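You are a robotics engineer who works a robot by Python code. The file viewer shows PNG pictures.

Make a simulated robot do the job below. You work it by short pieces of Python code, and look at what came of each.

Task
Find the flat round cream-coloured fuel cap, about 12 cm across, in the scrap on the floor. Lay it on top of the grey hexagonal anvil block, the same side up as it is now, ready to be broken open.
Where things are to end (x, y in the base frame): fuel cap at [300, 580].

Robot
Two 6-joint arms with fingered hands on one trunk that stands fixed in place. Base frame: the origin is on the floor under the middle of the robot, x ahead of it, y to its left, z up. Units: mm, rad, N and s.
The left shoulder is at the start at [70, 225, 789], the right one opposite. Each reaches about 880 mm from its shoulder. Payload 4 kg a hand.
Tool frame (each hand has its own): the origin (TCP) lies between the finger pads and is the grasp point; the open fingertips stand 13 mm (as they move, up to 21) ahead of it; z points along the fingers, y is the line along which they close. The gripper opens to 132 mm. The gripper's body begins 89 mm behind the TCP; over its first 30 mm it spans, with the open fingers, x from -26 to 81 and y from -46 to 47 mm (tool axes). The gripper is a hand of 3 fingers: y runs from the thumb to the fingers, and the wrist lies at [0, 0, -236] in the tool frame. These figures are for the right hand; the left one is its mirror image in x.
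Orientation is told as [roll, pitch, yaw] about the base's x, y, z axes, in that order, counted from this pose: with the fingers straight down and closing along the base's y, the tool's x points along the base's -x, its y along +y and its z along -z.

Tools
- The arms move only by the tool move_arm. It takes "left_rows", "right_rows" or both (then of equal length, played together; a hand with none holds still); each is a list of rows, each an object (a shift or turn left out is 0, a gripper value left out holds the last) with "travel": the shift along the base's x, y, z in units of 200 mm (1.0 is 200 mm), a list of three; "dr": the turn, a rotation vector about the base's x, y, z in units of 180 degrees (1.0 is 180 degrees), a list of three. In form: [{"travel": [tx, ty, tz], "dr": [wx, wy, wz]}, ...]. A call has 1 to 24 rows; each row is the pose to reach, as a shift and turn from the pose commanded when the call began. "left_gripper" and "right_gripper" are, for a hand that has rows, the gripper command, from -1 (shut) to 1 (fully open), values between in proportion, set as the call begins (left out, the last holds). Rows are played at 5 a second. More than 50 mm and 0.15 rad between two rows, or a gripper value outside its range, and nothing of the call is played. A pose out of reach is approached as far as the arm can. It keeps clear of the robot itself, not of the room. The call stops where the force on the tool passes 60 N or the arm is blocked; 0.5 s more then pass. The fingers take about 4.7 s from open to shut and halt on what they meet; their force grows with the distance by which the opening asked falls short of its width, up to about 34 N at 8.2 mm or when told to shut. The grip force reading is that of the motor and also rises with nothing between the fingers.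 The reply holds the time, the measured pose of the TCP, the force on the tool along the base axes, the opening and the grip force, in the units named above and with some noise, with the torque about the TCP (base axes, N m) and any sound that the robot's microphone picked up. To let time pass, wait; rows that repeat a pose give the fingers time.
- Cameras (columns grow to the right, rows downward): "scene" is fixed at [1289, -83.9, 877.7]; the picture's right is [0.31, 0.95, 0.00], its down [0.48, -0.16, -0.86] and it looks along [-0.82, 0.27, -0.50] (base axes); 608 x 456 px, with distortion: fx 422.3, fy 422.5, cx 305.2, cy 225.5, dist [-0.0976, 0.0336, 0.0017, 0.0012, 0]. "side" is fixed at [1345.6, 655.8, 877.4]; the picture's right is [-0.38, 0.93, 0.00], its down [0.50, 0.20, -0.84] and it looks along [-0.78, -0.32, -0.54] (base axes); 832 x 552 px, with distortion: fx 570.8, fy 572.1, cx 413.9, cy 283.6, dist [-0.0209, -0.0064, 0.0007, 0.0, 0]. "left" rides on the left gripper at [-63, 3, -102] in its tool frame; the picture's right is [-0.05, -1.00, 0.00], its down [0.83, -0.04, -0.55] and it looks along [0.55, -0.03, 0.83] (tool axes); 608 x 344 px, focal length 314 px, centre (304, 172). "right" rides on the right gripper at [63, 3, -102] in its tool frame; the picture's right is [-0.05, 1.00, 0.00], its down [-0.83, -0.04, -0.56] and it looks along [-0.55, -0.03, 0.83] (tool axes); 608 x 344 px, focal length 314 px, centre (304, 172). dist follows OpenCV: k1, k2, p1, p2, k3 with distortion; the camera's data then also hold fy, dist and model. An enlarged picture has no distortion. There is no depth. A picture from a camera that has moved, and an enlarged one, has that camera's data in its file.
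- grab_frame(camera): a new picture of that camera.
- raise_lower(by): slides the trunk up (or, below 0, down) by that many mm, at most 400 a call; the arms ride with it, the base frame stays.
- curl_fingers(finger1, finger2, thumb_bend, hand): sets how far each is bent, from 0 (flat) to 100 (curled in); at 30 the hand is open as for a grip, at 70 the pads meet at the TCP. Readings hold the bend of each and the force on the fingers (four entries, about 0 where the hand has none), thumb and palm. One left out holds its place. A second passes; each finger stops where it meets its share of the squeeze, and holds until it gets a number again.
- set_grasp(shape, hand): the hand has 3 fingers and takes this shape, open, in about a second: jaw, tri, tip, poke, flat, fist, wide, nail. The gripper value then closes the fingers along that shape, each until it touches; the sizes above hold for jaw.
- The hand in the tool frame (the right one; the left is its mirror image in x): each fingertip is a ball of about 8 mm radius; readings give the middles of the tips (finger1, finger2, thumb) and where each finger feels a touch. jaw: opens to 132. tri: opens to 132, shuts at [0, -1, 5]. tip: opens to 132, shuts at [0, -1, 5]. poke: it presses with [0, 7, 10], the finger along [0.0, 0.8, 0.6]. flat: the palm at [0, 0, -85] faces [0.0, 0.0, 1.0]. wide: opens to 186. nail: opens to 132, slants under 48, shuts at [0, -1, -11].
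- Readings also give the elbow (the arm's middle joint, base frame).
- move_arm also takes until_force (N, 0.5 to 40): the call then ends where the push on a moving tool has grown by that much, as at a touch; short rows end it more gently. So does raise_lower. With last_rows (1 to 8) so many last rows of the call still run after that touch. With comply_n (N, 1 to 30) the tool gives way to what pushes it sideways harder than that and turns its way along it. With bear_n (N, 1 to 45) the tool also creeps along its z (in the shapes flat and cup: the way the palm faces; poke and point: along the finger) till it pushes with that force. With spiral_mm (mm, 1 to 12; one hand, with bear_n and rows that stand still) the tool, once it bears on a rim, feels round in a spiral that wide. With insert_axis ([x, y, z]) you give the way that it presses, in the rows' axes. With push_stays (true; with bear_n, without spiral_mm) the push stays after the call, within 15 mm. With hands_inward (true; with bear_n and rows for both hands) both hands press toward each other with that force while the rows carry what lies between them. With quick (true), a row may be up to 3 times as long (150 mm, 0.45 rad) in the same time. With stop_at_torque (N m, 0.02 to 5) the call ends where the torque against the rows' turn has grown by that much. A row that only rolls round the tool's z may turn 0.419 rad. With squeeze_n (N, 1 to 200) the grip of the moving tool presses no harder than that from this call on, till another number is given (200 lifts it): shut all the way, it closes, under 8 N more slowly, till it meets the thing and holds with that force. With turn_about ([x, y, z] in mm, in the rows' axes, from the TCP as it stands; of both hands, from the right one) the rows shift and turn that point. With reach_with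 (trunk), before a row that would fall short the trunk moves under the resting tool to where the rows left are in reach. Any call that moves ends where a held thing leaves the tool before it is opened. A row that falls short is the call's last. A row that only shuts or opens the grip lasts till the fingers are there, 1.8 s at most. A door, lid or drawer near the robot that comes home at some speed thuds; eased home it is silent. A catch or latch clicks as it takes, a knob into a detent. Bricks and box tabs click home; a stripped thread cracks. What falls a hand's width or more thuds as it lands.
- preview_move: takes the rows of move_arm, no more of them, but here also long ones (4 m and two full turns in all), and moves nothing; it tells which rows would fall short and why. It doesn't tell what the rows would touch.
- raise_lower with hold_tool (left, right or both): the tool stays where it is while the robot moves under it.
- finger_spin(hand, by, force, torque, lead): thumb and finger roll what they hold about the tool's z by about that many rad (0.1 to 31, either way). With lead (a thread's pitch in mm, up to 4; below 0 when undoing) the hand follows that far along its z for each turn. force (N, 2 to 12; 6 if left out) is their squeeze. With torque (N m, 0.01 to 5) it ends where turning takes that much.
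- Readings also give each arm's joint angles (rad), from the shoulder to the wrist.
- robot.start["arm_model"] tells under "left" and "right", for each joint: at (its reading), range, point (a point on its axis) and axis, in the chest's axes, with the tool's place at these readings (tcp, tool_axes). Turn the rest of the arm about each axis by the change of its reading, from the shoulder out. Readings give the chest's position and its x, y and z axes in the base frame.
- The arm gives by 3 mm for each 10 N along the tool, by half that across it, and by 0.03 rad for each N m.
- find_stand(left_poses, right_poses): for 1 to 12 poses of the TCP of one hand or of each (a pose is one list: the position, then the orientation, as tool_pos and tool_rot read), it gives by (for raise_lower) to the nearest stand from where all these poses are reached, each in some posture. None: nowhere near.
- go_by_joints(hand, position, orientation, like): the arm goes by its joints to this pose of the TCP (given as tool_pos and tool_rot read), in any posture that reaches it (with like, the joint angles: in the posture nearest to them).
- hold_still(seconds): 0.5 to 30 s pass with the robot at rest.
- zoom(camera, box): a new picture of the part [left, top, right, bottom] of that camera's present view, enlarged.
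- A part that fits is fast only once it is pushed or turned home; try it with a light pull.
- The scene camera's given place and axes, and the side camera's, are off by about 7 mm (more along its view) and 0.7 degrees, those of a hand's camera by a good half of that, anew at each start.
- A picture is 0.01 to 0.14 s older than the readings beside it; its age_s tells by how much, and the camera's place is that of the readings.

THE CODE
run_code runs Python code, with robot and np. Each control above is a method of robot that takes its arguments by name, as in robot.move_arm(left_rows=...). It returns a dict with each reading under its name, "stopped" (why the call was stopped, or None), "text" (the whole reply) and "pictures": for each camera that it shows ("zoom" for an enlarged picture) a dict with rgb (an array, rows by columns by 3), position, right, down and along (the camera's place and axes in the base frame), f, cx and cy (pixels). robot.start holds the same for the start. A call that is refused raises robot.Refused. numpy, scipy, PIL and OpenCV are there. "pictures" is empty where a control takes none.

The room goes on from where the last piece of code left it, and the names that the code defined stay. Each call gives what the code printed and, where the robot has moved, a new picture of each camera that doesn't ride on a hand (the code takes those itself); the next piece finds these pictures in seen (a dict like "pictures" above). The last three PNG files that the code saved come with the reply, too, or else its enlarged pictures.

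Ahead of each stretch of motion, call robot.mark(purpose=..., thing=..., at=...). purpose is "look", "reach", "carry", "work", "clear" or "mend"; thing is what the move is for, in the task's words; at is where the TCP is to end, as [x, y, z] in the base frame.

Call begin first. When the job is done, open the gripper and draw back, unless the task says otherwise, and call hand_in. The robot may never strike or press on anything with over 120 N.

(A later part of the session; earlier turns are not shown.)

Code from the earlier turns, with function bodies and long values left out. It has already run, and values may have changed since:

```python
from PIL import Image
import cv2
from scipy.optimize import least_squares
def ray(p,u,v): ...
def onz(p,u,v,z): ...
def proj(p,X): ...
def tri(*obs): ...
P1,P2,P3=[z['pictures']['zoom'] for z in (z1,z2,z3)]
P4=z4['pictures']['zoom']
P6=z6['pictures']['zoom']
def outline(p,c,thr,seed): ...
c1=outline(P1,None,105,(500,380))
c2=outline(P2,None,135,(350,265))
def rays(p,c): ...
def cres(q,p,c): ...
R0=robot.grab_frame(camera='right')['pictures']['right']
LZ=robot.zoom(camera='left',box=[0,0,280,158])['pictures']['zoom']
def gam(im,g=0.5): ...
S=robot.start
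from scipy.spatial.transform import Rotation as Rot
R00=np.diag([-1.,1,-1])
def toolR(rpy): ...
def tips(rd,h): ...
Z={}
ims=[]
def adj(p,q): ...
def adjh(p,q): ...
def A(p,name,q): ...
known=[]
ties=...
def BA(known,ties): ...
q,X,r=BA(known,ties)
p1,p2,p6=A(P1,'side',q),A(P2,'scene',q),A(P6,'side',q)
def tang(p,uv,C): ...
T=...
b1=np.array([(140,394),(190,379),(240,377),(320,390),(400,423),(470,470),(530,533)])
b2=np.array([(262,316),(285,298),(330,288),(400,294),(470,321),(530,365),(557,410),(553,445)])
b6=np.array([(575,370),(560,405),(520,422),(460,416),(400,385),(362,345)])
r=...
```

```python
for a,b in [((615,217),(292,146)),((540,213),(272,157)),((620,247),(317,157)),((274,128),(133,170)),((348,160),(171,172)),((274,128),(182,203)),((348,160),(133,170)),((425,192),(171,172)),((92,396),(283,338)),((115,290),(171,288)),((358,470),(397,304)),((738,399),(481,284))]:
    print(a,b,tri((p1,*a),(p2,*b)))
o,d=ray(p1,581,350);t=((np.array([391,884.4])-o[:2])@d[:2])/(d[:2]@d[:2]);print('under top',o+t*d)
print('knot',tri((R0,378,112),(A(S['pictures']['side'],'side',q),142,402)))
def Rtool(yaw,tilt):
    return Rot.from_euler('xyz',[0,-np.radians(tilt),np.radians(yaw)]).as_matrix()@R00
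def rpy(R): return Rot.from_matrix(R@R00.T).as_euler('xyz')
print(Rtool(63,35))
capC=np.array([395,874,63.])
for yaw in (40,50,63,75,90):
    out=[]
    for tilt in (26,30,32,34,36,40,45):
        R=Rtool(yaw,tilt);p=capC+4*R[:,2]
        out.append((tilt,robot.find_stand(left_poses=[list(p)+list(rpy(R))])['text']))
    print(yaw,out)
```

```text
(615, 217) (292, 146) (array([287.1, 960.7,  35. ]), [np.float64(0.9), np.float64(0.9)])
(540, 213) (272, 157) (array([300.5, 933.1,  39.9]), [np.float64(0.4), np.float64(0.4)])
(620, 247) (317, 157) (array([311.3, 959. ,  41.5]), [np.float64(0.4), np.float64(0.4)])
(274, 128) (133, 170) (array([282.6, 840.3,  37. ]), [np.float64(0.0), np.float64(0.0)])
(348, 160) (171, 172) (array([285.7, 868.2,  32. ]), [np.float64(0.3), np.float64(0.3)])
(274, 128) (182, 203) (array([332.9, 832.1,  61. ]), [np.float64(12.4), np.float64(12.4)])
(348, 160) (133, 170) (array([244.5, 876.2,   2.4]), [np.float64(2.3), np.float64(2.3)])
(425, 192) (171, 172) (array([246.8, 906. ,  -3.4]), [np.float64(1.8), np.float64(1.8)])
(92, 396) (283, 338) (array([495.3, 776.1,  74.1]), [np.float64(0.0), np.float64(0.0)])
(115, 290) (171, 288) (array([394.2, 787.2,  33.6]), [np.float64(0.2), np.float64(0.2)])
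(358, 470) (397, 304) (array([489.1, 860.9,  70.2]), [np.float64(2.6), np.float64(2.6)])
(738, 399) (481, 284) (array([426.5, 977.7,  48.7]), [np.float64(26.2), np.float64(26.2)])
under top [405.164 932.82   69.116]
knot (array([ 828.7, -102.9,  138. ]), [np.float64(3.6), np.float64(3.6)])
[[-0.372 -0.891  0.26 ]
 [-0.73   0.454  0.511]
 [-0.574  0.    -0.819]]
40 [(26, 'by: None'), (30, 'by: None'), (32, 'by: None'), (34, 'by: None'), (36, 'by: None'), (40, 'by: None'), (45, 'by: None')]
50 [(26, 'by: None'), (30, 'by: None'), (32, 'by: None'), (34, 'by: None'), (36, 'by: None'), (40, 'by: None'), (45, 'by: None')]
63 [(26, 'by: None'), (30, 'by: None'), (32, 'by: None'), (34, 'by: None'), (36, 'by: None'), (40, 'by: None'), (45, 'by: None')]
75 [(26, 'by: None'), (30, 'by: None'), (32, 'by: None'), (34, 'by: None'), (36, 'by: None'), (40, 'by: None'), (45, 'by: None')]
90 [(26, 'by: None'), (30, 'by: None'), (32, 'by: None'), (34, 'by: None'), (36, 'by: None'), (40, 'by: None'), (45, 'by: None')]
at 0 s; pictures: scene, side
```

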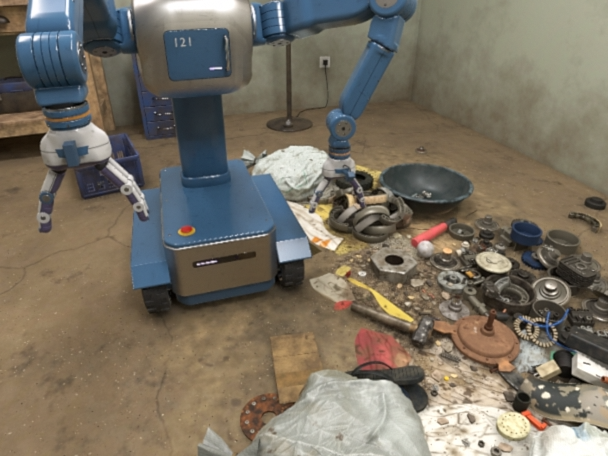

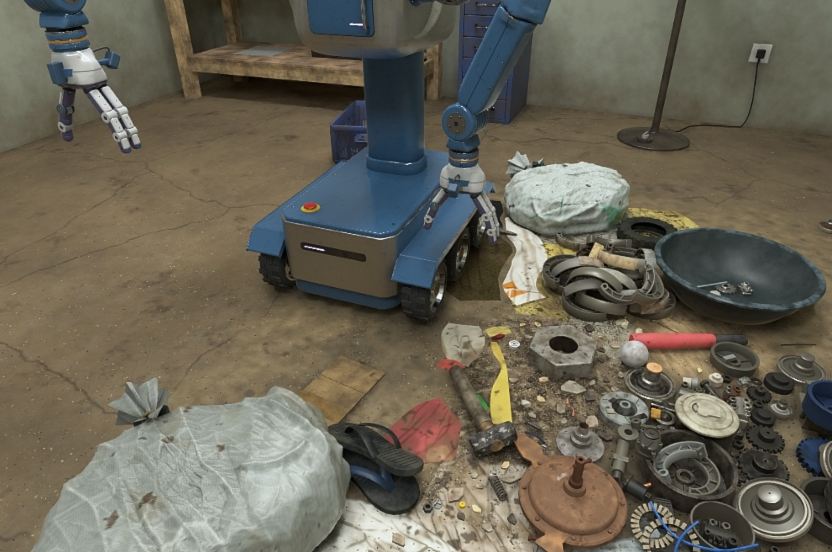

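```python
M=S['arm_model']['left'];at=np.array(M['at']);rng=np.array(M['range']);pts=np.array(M['point']);axs=np.array(M['axis'])
def fk(j,cp,ca):
    R=np.eye(3);t=np.zeros(3);P=[]
    for i in range(7):
        P.append(R@pts[i]+t)
        Ri=Rot.from_rotvec(axs[i]*(j[i]-at[i])).as_matrix();ti=pts[i]-Ri@pts[i]
        t=R@ti+t;R=R@Ri
    C=np.array(ca).T
    return C@(R@np.array(M['tcp'])+t)+cp, C@R@np.array(M['tool_axes']).T, np.array(P)@C.T+cp
cp0=np.array(S['chest position']);ca0=S['chest axes']
print(fk(S['left_joint angles'],cp0,ca0))
idx=[0,1,3,4,5,6]
def ik(p,R,dz,j0):
    def res(v):
        j=np.zeros(7);j[idx]=v;pp,RR,_=fk(j,cp0+[0,0,dz],ca0)
        return np.r_[pp-p,300*Rot.from_matrix(RR@R.T).as_rotvec()]
    r=least_squares(res,np.clip(np.array(j0)[idx],rng[idx,0]+1e-3,rng[idx,1]-1e-3),bounds=(rng[idx,0],rng[idx,1]))
    j=np.zeros(7);j[idx]=r.x;return j,np.linalg.norm(r.fun)
for yaw in (45,63,80):
  for tilt in (30,35,40,45,50,60):
    R=Rtool(yaw,tilt);p=capC+4*R[:,2]
    j,e=ik(p,R,-322,[1.3,1.1,0,0.5,0.5,-0.5,0]);print(yaw,tilt,j,round(e,1),fk(j,cp0+[0,0,-322],ca0)[2][3].round())
for tilt in (45,50,55,60,70):
    R=Rtool(63,tilt)
    print(tilt,[(b,robot.find_stand(left_poses=[[float(a) for a in list(capC-b*np.array([.454,.891,0]))+list(rpy(R))]])['text']) for b in (0,20,40,80)])
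```

```text
(array([298.477, 330.671, 327.644]), array([[-1.   , -0.001,  0.021],
       [-0.001,  1.   , -0.002],
       [-0.021, -0.002, -1.   ]]), array([[ 69.916, 154.5  , 789.451],
       [ 69.916, 224.5  , 789.451],
       [132.101, 292.706, 818.514],
       [290.023, 451.821, 858.968],
       [306.793, 424.486, 758.013],
       [293.491, 331.093, 563.882],
       [294.618, 331.011, 508.951]]))
45 30 [ 1.061  1.067  0.     0.187  0.808 -0.699  0.946] 6.1 [191. 507. 365.]
45 35 [ 1.259  1.096  0.     0.423  0.858 -0.528  0.711] 0.0 [201. 511. 394.]
45 40 [ 1.401  1.133  0.     0.606  1.064 -0.387  0.375] 0.0 [200. 517. 415.]
45 45 [ 1.451  1.154  0.     0.708  1.455 -0.337 -0.064] 0.0 [196. 519. 422.]
45 50 [ 1.451  1.16   0.     0.77   1.865 -0.371 -0.473] 0.0 [194. 520. 422.]
45 60 [ 1.346  1.125  0.     0.814  2.367 -0.566 -0.863] 0.0 [199. 516. 407.]
63 30 [ 1.105  1.021  0.     0.187  0.472 -0.64   1.494] 0.2 [207. 500. 365.]
63 35 [ 1.442  1.071  0.     0.579  0.233 -0.326  1.441] 0.0 [219. 508. 418.]
63 40 [ 1.537  1.097  0.     0.723  0.16  -0.135  1.434] 0.0 [216. 512. 432.]
63 45 [ 1.57   1.109  0.     0.814  2.862 -0.029 -1.298] 0.4 [214. 513. 437.]
63 50 [ 1.571  1.109  0.     0.878 -0.041  0.18   1.605] 0.0 [214. 513. 437.]
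63 60 [ 1.481  1.068  0.     0.929 -0.024  0.448  1.677] 0.0 [222. 507. 424.]
80 30 [ 1.478  1.023  0.     0.557  2.862  0.471 -0.957] 15.3 [234. 500. 422.]
80 35 [ 1.404  0.998  0.     0.517  2.862  0.414 -0.901] 2.6 [237. 496. 409.]
80 40 [ 1.463  1.001  0.     0.63   2.482  0.295 -0.564] 0.0 [240. 496. 419.]
80 45 [1.502 1.001 0.    0.73  1.853 0.243 0.037] 0.0 [241. 496. 426.]
80 50 [1.504 0.991 0.    0.792 1.302 0.28  0.592] 0.0 [244. 494. 426.]
80 60 [1.433 0.944 0.    0.837 0.841 0.45  1.123] 0.0 [253. 486. 412.]
45 [(0, 'by: None'), (20, 'by: -300.0'), (40, 'by: -300.0'), (80, 'by: -300.0')]
50 [(0, 'by: -300.0'), (20, 'by: -300.0'), (40, 'by: -300.0'), (80, 'by: -300.0')]
55 [(0, 'by: -300.0'), (20, 'by: -300.0'), (40, 'by: -300.0'), (80, 'by: -300.0')]
60 [(0, 'by: -300.0'), (20, 'by: -300.0'), (40, 'by: -300.0'), (80, 'by: -300.0')]
70 [(0, 'by: -300.0'), (20, 'by: -300.0'), (40, 'by: -300.0'), (80, 'by: -300.0')]
at 0 s; pictures: scene, side
```

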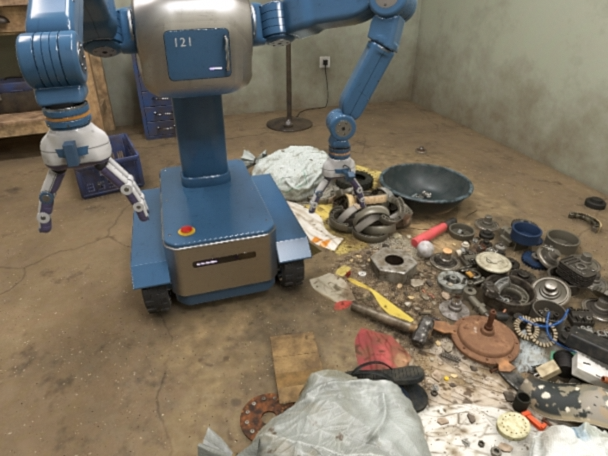

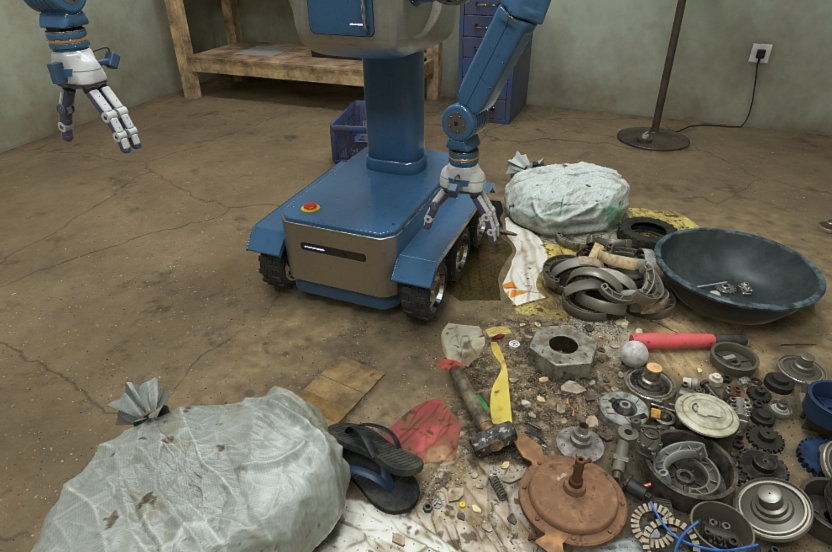

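```python
def mkrows(p0,R0_,poses):
    return [{'travel':[float(a) for a in (np.array(p)-p0)/200],'dr':[float(a) for a in Rot.from_matrix(R@R0_.T).as_rotvec()/np.pi]} for p,R in poses]
pS=np.array(S['left_tool_pos']);RS=toolR(S['left_tool_rot'])
def slerp(Ra,Rb,s): return Rot.from_rotvec(s*Rot.from_matrix(Rb@Ra.T).as_rotvec()).as_matrix()@Ra
up=np.array([0,0,320.])
for yaw in (35,45,55,63):
  for tilt in (32,35,38,42):
    R=Rtool(yaw,tilt);p=capC+4*R[:,2]+up
    pre=p-70*R[:,2]
    poses=[(pre,R),(p,R),(p+[0,0,40],R)]
    print(yaw,tilt,robot.preview_move(left_rows=mkrows(pS,RS,poses))['text'].split('\n')[0])
```

```text
35 32 left hand would fall short: row 1, 2, 3 (row 1: the arm can't take that pose from this posture; short by 466.0 mm and 0.698 rad; another posture of the arm reaches the last pose; with reach_with the robot looks for a place from which the rows are in reach)
35 35 left hand would fall short: row 1, 2, 3 (row 1: the arm can't take that pose from this posture; short by 466.0 mm and 0.733 rad; another posture of the arm reaches the last pose; with reach_with the robot looks for a place from which the rows are in reach)
35 38 left hand would fall short: row 1, 2, 3 (row 1: the arm can't take that pose from this posture; short by 464.0 mm and 0.785 rad; another posture of the arm reaches the last pose; with reach_with the robot looks for a place from which the rows are in reach)
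35 42 left hand would fall short: row 1, 2, 3 (row 1: the arm can't take that pose from this posture; short by 463.0 mm and 0.82 rad; another posture of the arm reaches the last pose; with reach_with the robot looks for a place from which the rows are in reach)
45 32 left hand would fall short: row 1, 2, 3 (row 1: the arm can't take that pose from this posture; short by 459.0 mm and 0.82 rad; another posture of the arm reaches the last pose; with reach_with the robot looks for a place from which the rows are in reach)
45 35 left hand would fall short: row 1, 2, 3 (row 1: the arm can't take that pose from this posture; short by 458.0 mm and 0.838 rad; another posture of the arm reaches the last pose; with reach_with the robot looks for a place from which the rows are in reach)
45 38 left hand would fall short: row 1, 2, 3 (row 1: the arm can't take that pose from this posture; short by 456.0 mm and 0.89 rad; another posture of the arm reaches the last pose; with reach_with the robot looks for a place from which the rows are in reach)
45 42 left hand would fall short: row 1, 2, 3 (row 1: the arm can't take that pose from this posture; short by 455.0 mm and 0.925 rad; another posture of the arm reaches the last pose; with reach_with the robot looks for a place from which the rows are in reach)
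55 32 left hand would fall short: row 1, 2, 3 (row 1: the arm can't take that pose from this posture; short by 454.0 mm and 0.925 rad; another posture of the arm reaches the last pose; with reach_with the robot looks for a place from which the rows are in reach)
55 35 left hand would fall short: row 1, 2, 3 (row 1: the arm can't take that pose from this posture; short by 451.0 mm and 0.96 rad; another posture of the arm reaches the last pose; with reach_with the robot looks for a place from which the rows are in reach)
55 38 left hand would fall short: row 1, 2, 3 (row 1: the arm can't take that pose from this posture; short by 449.0 mm and 0.977 rad; another posture of the arm reaches the last pose; with reach_with the robot looks for a place from which the rows are in reach)
55 42 left hand would fall short: row 1, 2, 3 (row 1: the arm can't take that pose from this posture; short by 447.0 mm and 1.012 rad; another posture of the arm reaches the last pose; with reach_with the robot looks for a place from which the rows are in reach)
63 32 left hand would fall short: row 1, 2, 3 (row 1: the arm can't take that pose from this posture; short by 448.0 mm and 1.03 rad; another posture of the arm reaches the last pose; with reach_with the robot looks for a place from which the rows are in reach)
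63 35 left hand would fall short: row 1, 2, 3 (row 1: the arm can't take that pose from this posture; short by 446.0 mm and 1.047 rad; another posture of the arm reaches the last pose; with reach_with the robot looks for a place from which the rows are in reach)
63 38 left hand would fall short: row 1, 2, 3 (row 1: the arm can't take that pose from this posture; short by 444.0 mm and 1.065 rad; another posture of the arm reaches the last pose; with reach_with the robot looks for a place from which the rows are in reach)
63 42 left hand would fall short: row 1, 2, 3 (row 1: the arm can't take that pose from this posture; short by 441.0 mm and 1.1 rad; another posture of the arm reaches the last pose; with reach_with the robot looks for a place from which the rows are in reach)
at 0 s; pictures: scene, side
```

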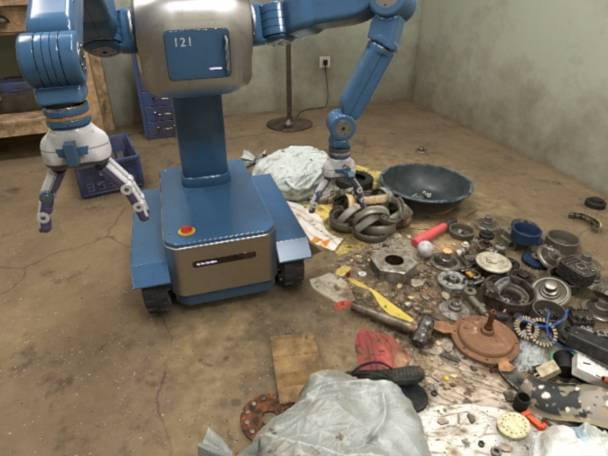

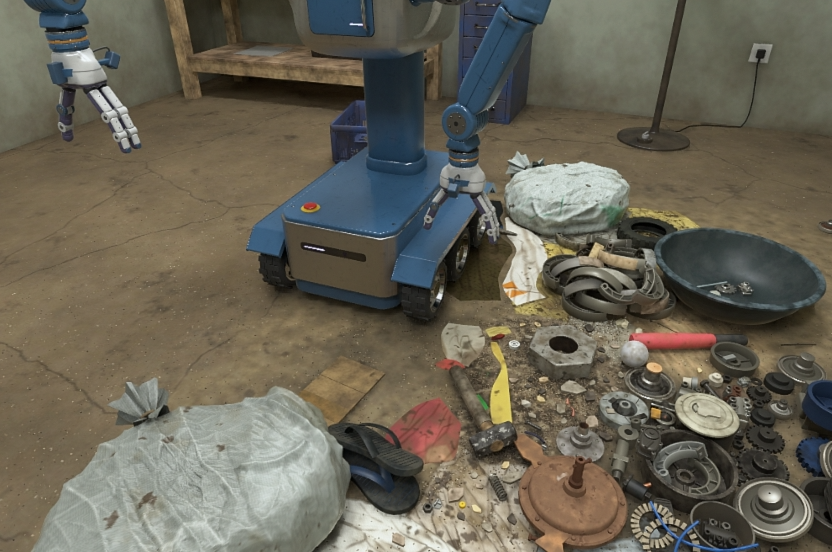

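```python
def trace(poses,j0,show=True):
    j=np.array(j0);out=[]
    for p,R,dz in poses:
        j,e=ik(p,R,dz,j);out.append((j,e))
        if show: print(np.round(p),round(dz),j.round(2),round(e,1),fk(j,cp0+[0,0,dz],ca0)[2][3].round())
    return out
jS=S['left_joint angles']
print('hold and lower');o=trace([(pS,RS,-320*s) for s in np.linspace(0,1,9)],jS)
R=Rtool(55,36);pg=capC+4*R[:,2];pre=pg-80*R[:,2]
print('straight');o=trace([(pS+(pre+up-pS)*s,slerp(RS,R,s),0) for s in np.linspace(0,1,15)],jS)
anv=np.array([296,579,50.])
for yaw2 in (55,30,0):
  print('carry',yaw2);o=trace([(pg+(anv-pg)*s+[0,0,60],Rtool(55+(yaw2-55)*s,36),-320) for s in np.linspace(0,1,6)]+[(anv,Rtool(yaw2,36),-320)],[1.4,1.1,0,.6,.5,-.3,1.1])
```

```text
hold and lower
[306. 331. 321.] 0 [1.98 0.72 0.   2.19 0.72 0.4  0.21] 0.0 [305. 436. 859.]
[306. 331. 321.] -40 [ 2.16  0.88  0.    2.28  1.    0.53 -0.15] 0.0 [256. 474. 838.]
[306. 331. 321.] -80 [ 2.38  1.13  0.    2.36  1.18  0.79 -0.44] 0.0 [186. 516. 789.]
[306. 331. 321.] -120 [ 2.7   1.57  0.    2.42  1.22  1.28 -0.67] 3.0 [ 97. 547. 656.]
[306. 331. 321.] -160 [ 2.85  1.57  0.    2.45  1.34  1.4  -0.67] 11.2 [ 99. 547. 621.]
[306. 331. 321.] -200 [ 2.97  1.47  0.    2.47  1.49  1.42 -0.65] 16.3 [105. 546. 615.]
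[306. 331. 321.] -240 [ 2.97  1.1   0.    2.46  1.74  1.15 -0.68] 26.5 [125. 512. 688.]
[306. 331. 321.] -280 [ 2.97  0.81  0.    2.41  2.    0.98 -0.81] 43.7 [138. 459. 722.]
[306. 331. 321.] -320 [ 2.97  0.63  0.    2.32  2.26  0.95 -1.01] 64.2 [145. 414. 722.]
straight
[306. 331. 321.] 0 [1.98 0.72 0.   2.19 0.72 0.4  0.21] 0.0 [305. 436. 859.]
[310. 367. 330.] 0 [ 2.08  0.99  0.    2.18  0.87  0.53 -0.1 ] 0.0 [240. 494. 850.]
[315. 403. 339.] 0 [ 2.28  1.4   0.    2.16  0.96  0.79 -0.48] 0.0 [131. 542. 803.]
[319. 440. 348.] 0 [ 2.4   1.57  0.    2.1   0.97  0.93 -0.6 ] 15.6 [ 92. 547. 769.]
[324. 476. 356.] 0 [ 2.42  1.57  0.    2.03  0.98  0.93 -0.59] 31.1 [ 92. 547. 770.]
[328. 512. 365.] 0 [ 2.44  1.57  0.    1.94  1.    0.92 -0.59] 44.2 [ 93. 547. 770.]
[333. 548. 374.] 0 [ 2.46  1.57  0.    1.85  1.03  0.89 -0.61] 54.6 [ 93. 547. 771.]
[337. 584. 383.] 0 [ 2.48  1.57  0.    1.74  1.08  0.86 -0.65] 62.0 [ 94. 547. 771.]
[342. 620. 392.] 0 [ 2.5   1.57  0.    1.63  1.13  0.82 -0.69] 66.1 [ 94. 547. 772.]
[347. 657. 400.] 0 [ 2.52  1.57  0.    1.51  1.2   0.78 -0.75] 66.8 [ 94. 547. 772.]
[351. 693. 409.] 0 [ 2.53  1.57  0.    1.39  1.28  0.73 -0.82] 63.9 [ 94. 547. 772.]
[356. 729. 418.] 0 [ 2.54  1.57  0.    1.28  1.35  0.68 -0.88] 57.6 [ 95. 547. 772.]
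[360. 765. 427.] 0 [ 2.54  1.57  0.    1.19  1.42  0.63 -0.92] 48.1 [ 95. 547. 773.]
[365. 801. 436.] 0 [ 2.55  1.57  0.    1.1   1.48  0.58 -0.95] 35.7 [ 95. 547. 773.]
[369. 837. 444.] 0 [ 2.55  1.57  0.    1.03  1.51  0.53 -0.95] 20.8 [ 95. 547. 773.]
carry 55
[396. 876. 120.] -320 [ 1.95  1.26  0.    0.8  -0.44 -0.31  1.56] 0.0 [172. 532. 477.]
[376. 817. 118.] -320 [ 2.55  1.57  0.    1.1  -1.77 -0.54  2.35] 24.6 [ 95. 547. 453.]
[356. 757. 116.] -320 [ 2.54  1.57  0.    1.3  -2.06 -0.66  2.7 ] 62.0 [ 95. 547. 452.]
[336. 698. 114.] -320 [ 2.54  1.6   0.    1.55 -2.33 -0.87  3.  ] 87.9 [ 90. 547. 445.]
[316. 638. 112.] -320 [ 2.67  1.74  0.    1.75 -2.47 -1.17  3.  ] 106.2 [ 72. 542. 407.]
[296. 579. 110.] -320 [ 2.73  2.03  0.    2.05 -2.81 -1.55  3.  ] 113.7 [ 40. 514. 327.]
[296. 579.  50.] -320 [ 2.63  2.08  0.    1.93 -2.86 -1.31  3.  ] 90.6 [ 19. 506. 318.]
carry 30
[396. 876. 120.] -320 [ 1.95  1.26  0.    0.8  -0.44 -0.31  1.56] 0.0 [172. 532. 477.]
[376. 817. 118.] -320 [ 2.53  1.57  0.    1.06 -1.6  -0.49  2.12] 27.1 [ 94. 547. 452.]
[356. 757. 116.] -320 [ 2.5   1.57  0.    1.19 -1.73 -0.5   2.24] 70.0 [ 94. 547. 451.]
[336. 698. 114.] -320 [ 2.45  1.57  0.    1.42 -2.15 -0.55  2.65] 106.2 [ 93. 547. 450.]
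[316. 638. 112.] -320 [ 2.43  1.61  0.    1.73 -2.56 -0.79  3.  ] 128.9 [ 83. 547. 439.]
[296. 579. 110.] -320 [ 2.46  1.77  0.    2.03 -2.79 -1.1   3.  ] 138.0 [ 53. 541. 401.]
[296. 579.  50.] -320 [ 2.35  1.83  0.    1.87 -2.86 -0.8   3.  ] 103.0 [ 33. 537. 391.]
carry 0
[396. 876. 120.] -320 [ 1.95  1.26  0.    0.8  -0.44 -0.31  1.56] 0.0 [172. 532. 477.]
[376. 817. 118.] -320 [ 2.5   1.57  0.    1.01 -1.34 -0.45  1.79] 28.3 [ 94. 547. 452.]
[356. 757. 116.] -320 [ 2.43  1.57  0.    1.04 -0.97 -0.43  1.32] 70.3 [ 93. 547. 450.]
[336. 698. 114.] -320 [ 2.31  1.57  0.    1.05 -0.43 -0.46  0.7 ] 104.9 [ 90. 547. 447.]
[316. 638. 112.] -320 [ 2.13  1.57  0.    1.09  0.16 -0.56  0.01] 130.8 [ 86. 547. 444.]
[296. 579. 110.] -320 [ 1.91  1.57  0.    1.24  0.69 -0.66 -0.65] 147.4 [ 80. 547. 441.]
[296. 579.  50.] -320 [ 1.84  1.57  0.    1.46  1.22 -0.49 -1.21] 97.5 [ 78. 547. 441.]
at 0 s; pictures: none, as the robot has not moved
```

```python
for yaw,tilt in [(40,36),(45,36),(50,36),(50,38),(58,34)]:
    R=Rtool(yaw,tilt);out=[]
    for m in (0,5,10,15,20):
        p=capC+4*R[:,2]+up+m*np.array([.42,.9,0])
        t=robot.preview_move(left_rows=mkrows(pS,RS,[(p,R)]))['text']
        out.append((m,'another posture of the arm reaches' in t))
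    print(yaw,tilt,out)
R=Rtool(50,37);pg=capC+4*R[:,2]
jg,e=ik(pg,R,-320,[1.3,1.1,0,0.5,0.5,-0.5,0.8]);print(jg,e)
for s in np.linspace(0,1,7):
    p,RR,P=fk(np.array(jS)*(1-s)+jg*s,cp0,ca0);print(p.round(),RR[:,2].round(2))
for T in (-200,-170,-140):
  print('carry',T)
  a=pg+[0,0,T+320];b=anv+[0,0,30]
  o=trace([(a+(b-a)*s,R,T) for s in np.linspace(0,1,8)]+[(anv,R,T)],jg)
```

```text
40 36 [(0, True), (5, False), (10, False), (15, False), (20, False)]
45 36 [(0, True), (5, True), (10, False), (15, False), (20, False)]
50 36 [(0, True), (5, True), (10, True), (15, False), (20, False)]
50 38 [(0, True), (5, True), (10, True), (15, True), (20, False)]
58 34 [(0, True), (5, True), (10, True), (15, False), (20, False)]
[ 1.393  1.108  0.     0.569  0.795 -0.375  0.725] 7.570593577358902e-13
[298. 331. 328.] [ 0.02 -0.   -1.  ]
[347. 404. 288.] [ 0.09  0.03 -1.  ]
[381. 494. 263.] [ 0.15  0.09 -0.98]
[401. 595. 258.] [ 0.22  0.18 -0.96]
[408. 698. 276.] [ 0.28  0.27 -0.92]
[404. 795. 317.] [ 0.34  0.37 -0.87]
[397. 876. 380.] [ 0.39  0.46 -0.8 ]
carry -200
[397. 876. 180.] -200 [ 1.39  1.11  0.    0.57  0.79 -0.37  0.73] 0.0 [206. 513. 534.]
[382. 833. 166.] -200 [ 1.77  1.24  0.    0.96  0.72 -0.1   0.45] 0.0 [178. 530. 580.]
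[368. 791. 151.] -200 [2.05 1.42 0.   1.21 0.69 0.14 0.2 ] 0.0 [126. 543. 585.]
[353. 749. 137.] -200 [2.2  1.57 0.   1.36 0.53 0.33 0.17] 8.3 [ 88. 547. 565.]
[339. 706. 123.] -200 [2.14 1.57 0.   1.51 0.26 0.44 0.47] 14.2 [ 86. 547. 564.]
[325. 664. 109.] -200 [2.08 1.57 0.   1.65 0.1  0.58 0.65] 13.1 [ 85. 547. 563.]
[310. 621.  94.] -200 [2.02 1.57 0.   1.78 0.   0.7  0.76] 5.6 [ 83. 547. 562.]
[296. 579.  80.] -200 [ 2.16  1.84  0.    1.88 -0.    0.81  0.46] 0.0 [ 16. 536. 518.]
[296. 579.  50.] -200 [ 2.33  2.1   0.    1.78 -0.    0.78  0.15] 0.0 [-28. 502. 454.]
carry -170
[397. 876. 210.] -170 [ 1.39  1.11  0.    0.57  0.79 -0.37  0.73] 0.0 [206. 513. 564.]
[382. 833. 191.] -170 [ 1.72  1.22  0.    0.95  0.89 -0.11  0.32] 0.0 [183. 528. 607.]
[368. 791. 173.] -170 [ 1.86  1.31  0.    1.16  2.86 -0.09 -1.8 ] 4.3 [158. 536. 614.]
[353. 749. 154.] -170 [ 1.84  1.33  0.    1.3   2.86 -0.24 -1.81] 13.7 [153. 538. 611.]
[339. 706. 136.] -170 [ 1.81  1.33  0.    1.45  2.86 -0.4  -1.81] 17.0 [151. 538. 608.]
[325. 664. 117.] -170 [ 1.75  1.3   0.    1.58  2.86 -0.56 -1.78] 15.7 [159. 536. 605.]
[310. 621.  99.] -170 [ 1.66  1.22  0.    1.69  2.86 -0.71 -1.69] 13.8 [182. 528. 599.]
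[296. 579.  80.] -170 [ 1.54  1.1   0.    1.77  2.86 -0.86 -1.55] 17.0 [216. 512. 585.]
[296. 579.  50.] -170 [ 1.39  0.94  0.    1.66  2.86 -0.86 -1.35] 18.2 [250. 486. 555.]
carry -140
[397. 876. 240.] -140 [ 1.39  1.11  0.    0.57  0.79 -0.37  0.73] 0.0 [206. 513. 594.]
[382. 833. 217.] -140 [ 1.69  1.2   0.    0.93  1.01 -0.13  0.23] 0.0 [188. 526. 633.]
[368. 791. 194.] -140 [ 1.82  1.28  0.    1.16  2.75 -0.11 -1.64] 0.0 [166. 534. 643.]
[353. 749. 171.] -140 [ 1.8   1.29  0.    1.3   2.86 -0.26 -1.76] 4.7 [163. 535. 640.]
[339. 706. 148.] -140 [ 1.73  1.26  0.    1.44  2.86 -0.42 -1.72] 5.8 [172. 532. 636.]
[325. 664. 126.] -140 [ 1.63  1.18  0.    1.54  2.86 -0.58 -1.61] 5.5 [195. 522. 627.]
[310. 621. 103.] -140 [ 1.5   1.06  0.    1.62  2.86 -0.73 -1.48] 9.1 [225. 506. 609.]
[296. 579.  80.] -140 [ 1.39  0.94  0.    1.66  2.86 -0.86 -1.35] 18.2 [250. 486. 585.]
[296. 579.  50.] -140 [ 1.26  0.83  0.    1.55  2.86 -0.85 -1.19] 21.5 [267. 463. 554.]
at 0 s; pictures: scene, side
```

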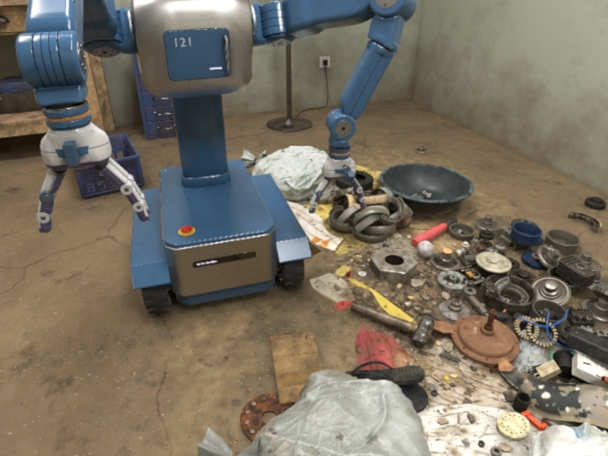

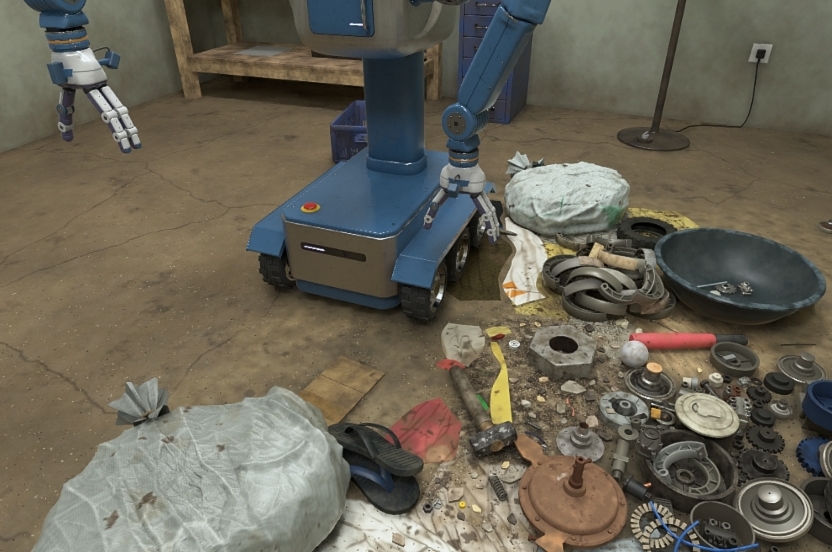

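```python
for T,y2 in ((-140,22),(-110,22),(-140,5)):
  print('carry',T,y2)
  a=pg+[0,0,T+320];b=anv+[0,0,30]
  o=trace([(a+(b-a)*s,Rtool(50+(y2-50)*(1-(1-s)**2),37),T) for s in np.linspace(0,1,10)]+[(anv,Rtool(y2,37),T)],jg)
```

```text
carry -140 22
[397. 876. 240.] -140 [ 1.39  1.11  0.    0.57  0.79 -0.37  0.73] 0.0 [206. 513. 594.]
[385. 843. 222.] -140 [ 1.59  1.19  0.    0.83  1.   -0.28  0.23] 0.0 [190. 524. 622.]
[374. 810. 204.] -140 [ 1.7   1.26  0.    1.    1.26 -0.24 -0.24] 0.0 [171. 532. 633.]
[363. 777. 187.] -140 [ 1.77  1.32  0.    1.12  1.53 -0.24 -0.66] 0.0 [153. 537. 635.]
[352. 744. 169.] -140 [ 1.79  1.36  0.    1.23  1.76 -0.27 -1.01] 0.0 [141. 540. 634.]
[341. 711. 151.] -140 [ 1.75  1.36  0.    1.32  1.94 -0.35 -1.24] 0.0 [140. 540. 631.]
[330. 678. 133.] -140 [ 1.66  1.32  0.    1.4   2.07 -0.47 -1.36] 0.0 [153. 537. 627.]
[318. 645. 116.] -140 [ 1.55  1.24  0.    1.47  2.19 -0.6  -1.42] 0.0 [174. 530. 617.]
[307. 612.  98.] -140 [ 1.44  1.14  0.    1.53  2.3  -0.74 -1.45] 0.0 [199. 518. 602.]
[296. 579.  80.] -140 [ 1.33  1.03  0.    1.57  2.41 -0.87 -1.46] 0.0 [225. 501. 581.]
[296. 579.  50.] -140 [ 1.17  0.89  0.    1.45  2.48 -0.93 -1.32] 0.0 [246. 474. 542.]
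carry -110 22
[397. 876. 270.] -110 [ 1.39  1.11  0.    0.57  0.79 -0.37  0.73] 0.0 [206. 513. 624.]
[385. 843. 249.] -110 [ 1.56  1.18  0.    0.81  1.04 -0.29  0.22] 0.0 [193. 523. 648.]
[374. 810. 228.] -110 [ 1.64  1.23  0.    0.97  1.36 -0.27 -0.27] 0.0 [179. 529. 657.]
[363. 777. 207.] -110 [ 1.65  1.26  0.    1.09  1.63 -0.31 -0.65] 0.0 [171. 532. 658.]
[352. 744. 185.] -110 [ 1.62  1.26  0.    1.19  1.83 -0.38 -0.92] 0.0 [170. 532. 654.]
[341. 711. 164.] -110 [ 1.55  1.23  0.    1.26  1.99 -0.48 -1.09] 0.0 [178. 528. 647.]
[330. 678. 143.] -110 [ 1.46  1.17  0.    1.33  2.12 -0.6  -1.2 ] 0.0 [193. 521. 636.]
[318. 645. 122.] -110 [ 1.36  1.09  0.    1.38  2.24 -0.71 -1.26] 0.0 [211. 510. 619.]
[307. 612. 101.] -110 [ 1.26  0.99  0.    1.42  2.36 -0.83 -1.3 ] 0.0 [229. 494. 598.]
[296. 579.  80.] -110 [ 1.17  0.89  0.    1.45  2.48 -0.93 -1.32] 0.0 [246. 474. 572.]
[296. 579.  50.] -110 [ 1.03  0.78  0.    1.32  2.54 -0.95 -1.21] 0.0 [252. 451. 536.]
carry -140 5
[397. 876. 240.] -140 [ 1.39  1.11  0.    0.57  0.79 -0.37  0.73] 0.0 [206. 513. 594.]
[385. 843. 222.] -140 [ 1.55  1.19  0.    0.79  1.04 -0.35  0.17] 0.0 [190. 524. 617.]
[374. 810. 204.] -140 [ 1.62  1.25  0.    0.93  1.2  -0.37 -0.21] 0.0 [174. 530. 625.]
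[363. 777. 187.] -140 [ 1.65  1.29  0.    1.03  1.3  -0.42 -0.48] 0.0 [162. 534. 626.]
[352. 744. 169.] -140 [ 1.64  1.31  0.    1.11  1.39 -0.47 -0.69] 0.0 [156. 536. 625.]
[341. 711. 151.] -140 [ 1.6   1.3   0.    1.19  1.5  -0.53 -0.88] 0.0 [156. 536. 622.]
[330. 678. 133.] -140 [ 1.53  1.27  0.    1.26  1.62 -0.6  -1.05] 0.0 [163. 533. 616.]
[318. 645. 116.] -140 [ 1.46  1.22  0.    1.33  1.76 -0.68 -1.2 ] 0.0 [176. 528. 607.]
[307. 612.  98.] -140 [ 1.37  1.15  0.    1.39  1.91 -0.77 -1.32] 0.0 [192. 519. 594.]
[296. 579.  80.] -140 [ 1.28  1.07  0.    1.45  2.06 -0.87 -1.41] 0.0 [211. 507. 577.]
[296. 579.  50.] -140 [ 1.11  0.93  0.    1.33  2.16 -0.96 -1.3 ] 0.0 [231. 482. 537.]
at 0 s; pictures: none, as the robot has not moved
```

```python
Rg=Rtool(50,37);pg=capC+4*Rg[:,2]
fl=lambda v:[float(a) for a in v]
robot.mark(purpose='reach',thing='fuel cap',at=fl(pg))
rd=robot.go_by_joints(hand='left',position=fl(pg+up),orientation=fl(rpy(Rg)),like=fl(jg))
print(rd['text'])
L1=robot.grab_frame(camera='left')['pictures']['left'];rd1=rd
uv=proj(L1,capC);print(uv)
L1z=robot.zoom(camera='left',box=[int(uv[0]-130),int(uv[1]-74),int(uv[0]+130),int(uv[1]+74)])['pictures']['zoom']
Image.fromarray(L1['rgb']).resize((1216,688),Image.BICUBIC).save('a.png');Image.fromarray(L1z['rgb']).resize((1216,688),Image.BICUBIC).save('b.png')
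```

```text
time: 3.6
left_tool_pos: [397.1, 876.1, 380.2]
left_tool_rot: [0.004, -0.639, 0.874]
left_ft_force: [0.6, -0.3, -0.1]
left_ft_torque: [0.0, 0.02, 0.03]
left_grip_width: 132.1
left_grasp_force: 0.2
left_shape: jaw
left_bend: [30.0, 30.0, 30.0]
left_finger forces: [0.0, 0.0, 0.0, 0.0, 0.0, 0.0]
left_fingertips: [[-12.0, 74.1, 5.2], [12.0, 73.6, 4.5], [0.1, -75.4, 4.3]]
left_joint angles: [1.517, 1.159, 0.0, 0.66, 0.731, -0.332, 0.677]
left_elbow: [200.5, 520.7, 751.4]
right_tool_pos: [660.8, -225.2, 567.7]
right_tool_rot: [0.001, 0.004, 0.001]
right_ft_force: [0.4, 0.1, -0.3]
right_ft_torque: [-0.04, 0.0, -0.02]
right_grip_width: 132.2
right_grasp_force: 0.2
right_shape: jaw
right_bend: [30.0, 30.0, 30.0]
right_finger forces: [0.1, 0.1, 0.0, 0.1, 0.1, 0.1]
right_fingertips: [[11.8, 74.4, 5.1], [-12.2, 74.0, 5.3], [0.0, -74.5, 4.0]]
right_joint angles: [2.168, 0.0, 0.0, 1.112, 0.0, -1.04, -1.571]
right_elbow: [352.8, -225.1, 946.5]
trunk travel left (down, up): [-322.0, 518.0]
chest position: [16.2, -0.3, 788.5]
chest axes: [[0.9998, -0.0001, -0.0191], [0.0001, 1.0, 0.0], [0.0191, 0.0, 0.9998]]
[296.403 183.176]
at 4 s; pictures: scene, side, a.png, b.png
```

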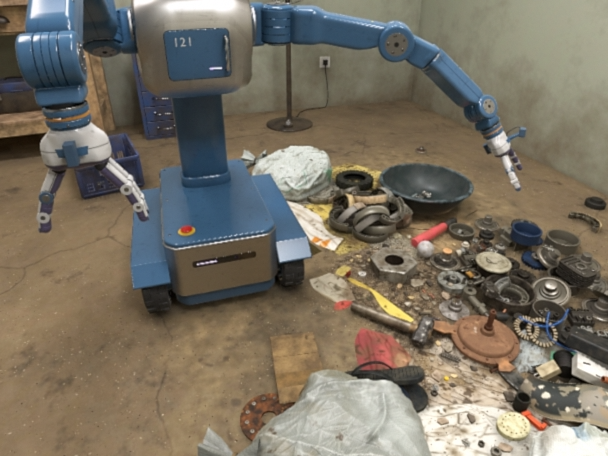

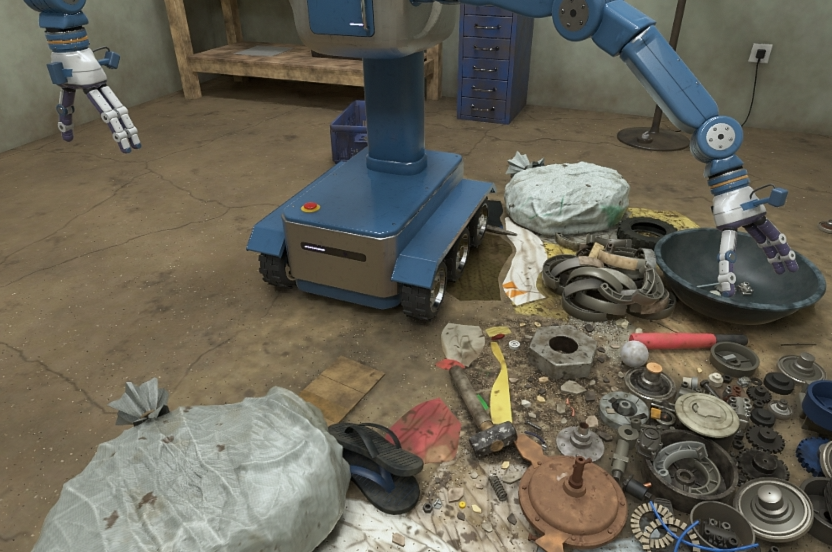

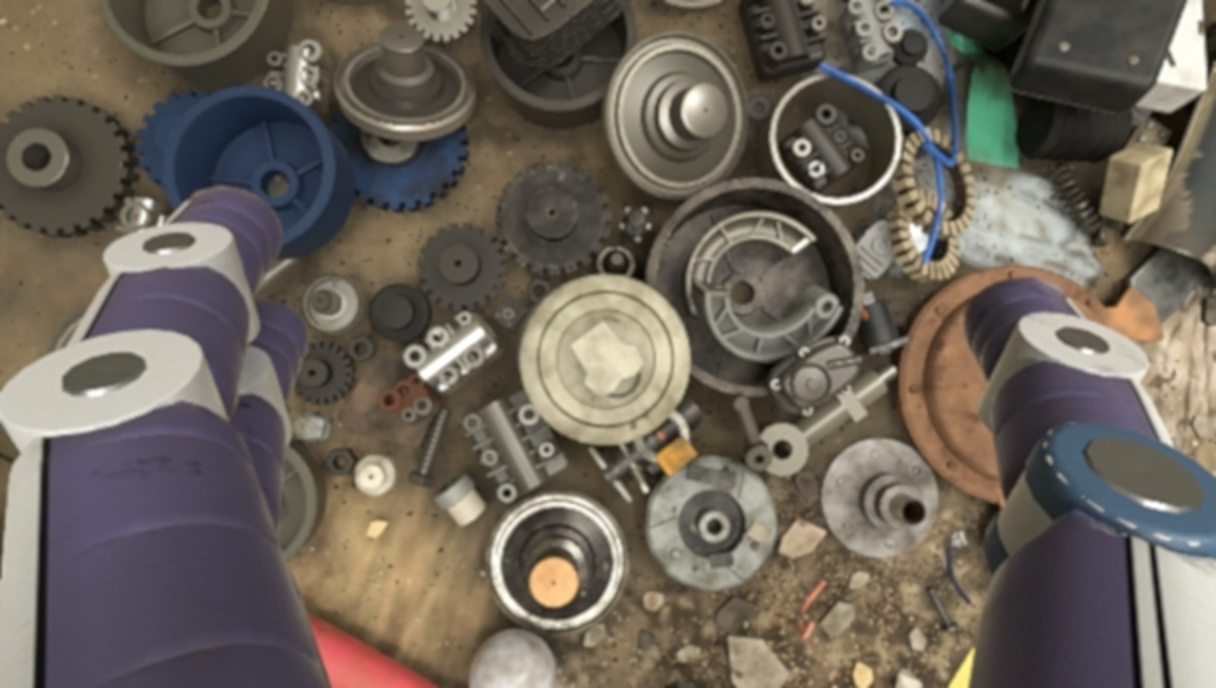

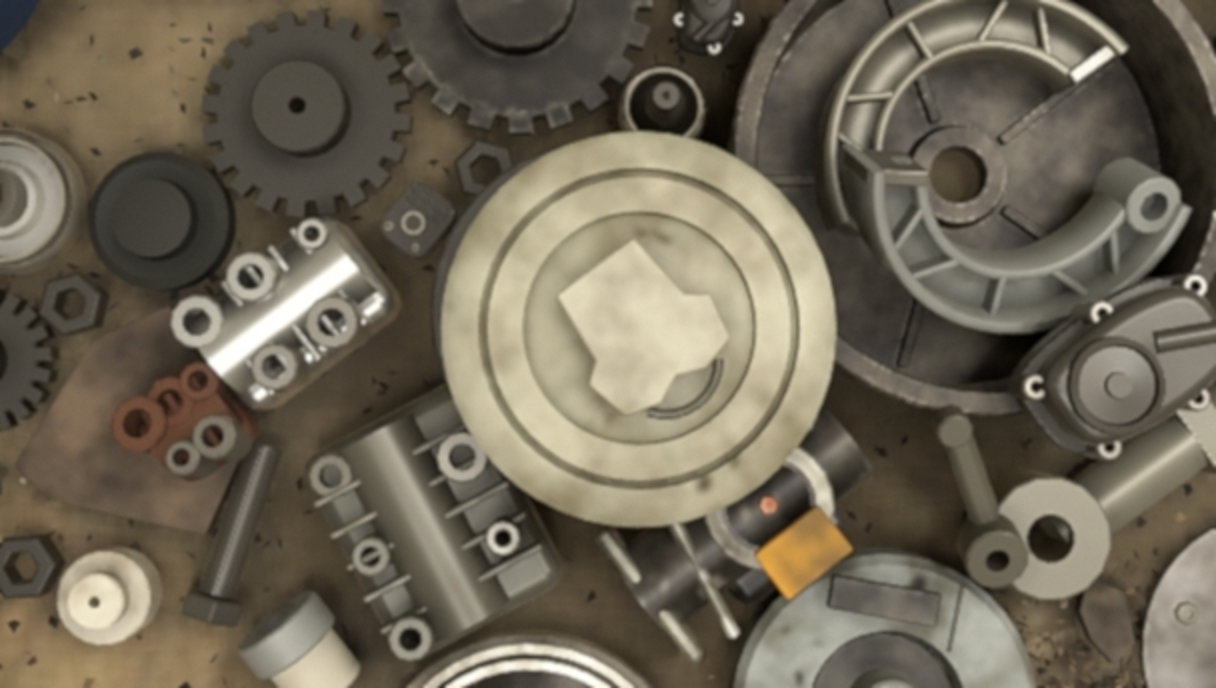

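```python
ims=[]
for cam,box in [('side',[690,215,830,308]),('scene',[465,130,567,206])]:
    p=robot.zoom(camera=cam,box=box)['pictures']['zoom'];Z[cam,'1']=p
    im=p['rgb'].copy();pa=A(p,cam,q)
    for t in tips(rd1,'left'):
        uv=proj(pa,t);rad=8*p['f']/((t-p['position'])@p['along'])
        print(cam,t.round(1),uv.round(1),round(rad,1))
        cv2.circle(im,tuple(int(round(a)) for a in uv),int(round(rad)),(0,255,0),1)
    ims.append(im)
def sph(im,p,t,r,sc,col):
    d=t-p['position'];D=np.linalg.norm(d);d/=D;a=np.cross(d,[1,0,0.1]);a/=np.linalg.norm(a);b=np.cross(d,a)
    th=np.linspace(0,2*np.pi,60)[:,None];uv=(proj(p,t+r*(np.cos(th)*a+np.sin(th)*b))*sc).round().astype(np.int32)
    cv2.polylines(im,[uv],True,col,1)
im=np.array(Image.fromarray(L1['rgb']).resize((1216,688),Image.BICUBIC))
for t in tips(rd1,'left'):
    sph(im,L1,t,8,2,(255,0,0));sph(im,A(L1,'left',q),t,8,2,(0,255,0));print(proj(L1,t),proj(A(L1,'left',q),t))
Image.fromarray(ims[0]).save('a.png');Image.fromarray(ims[1]).save('b.png');Image.fromarray(im).save('c.png')
l=A(L1z,'left',q)
print(onz(l,319.2,164.3,65),onz(L1z,319.2,164.3,65),np.linalg.norm(onz(l,220,164,65)-onz(l,418.5,164,65)))
```

```text
side [348.3 933.3 383.4] [609.6 310.4] 27.5
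side [336.1 917.9 369.7] [528.  320.9] 26.9
side [456.6 829.8 376.4] [226.9 450.1] 29.0
scene [348.3 933.3 383.4] [325.5 225. ] 14.4
scene [336.1 917.9 369.7] [280.6 243.2] 14.3
scene [456.6 829.8 376.4] [312.6 339.5] 15.8
[100.419 117.104] [106.71 108.88]
[118.831 172.626] [124.887 166.044]
[489.366 163.913] [501.858 157.374]
[399.319 872.094  65.   ] [404.619 872.598  65.   ] 117.63714194272025
at 4 s; pictures: a.png, b.png, c.png
```

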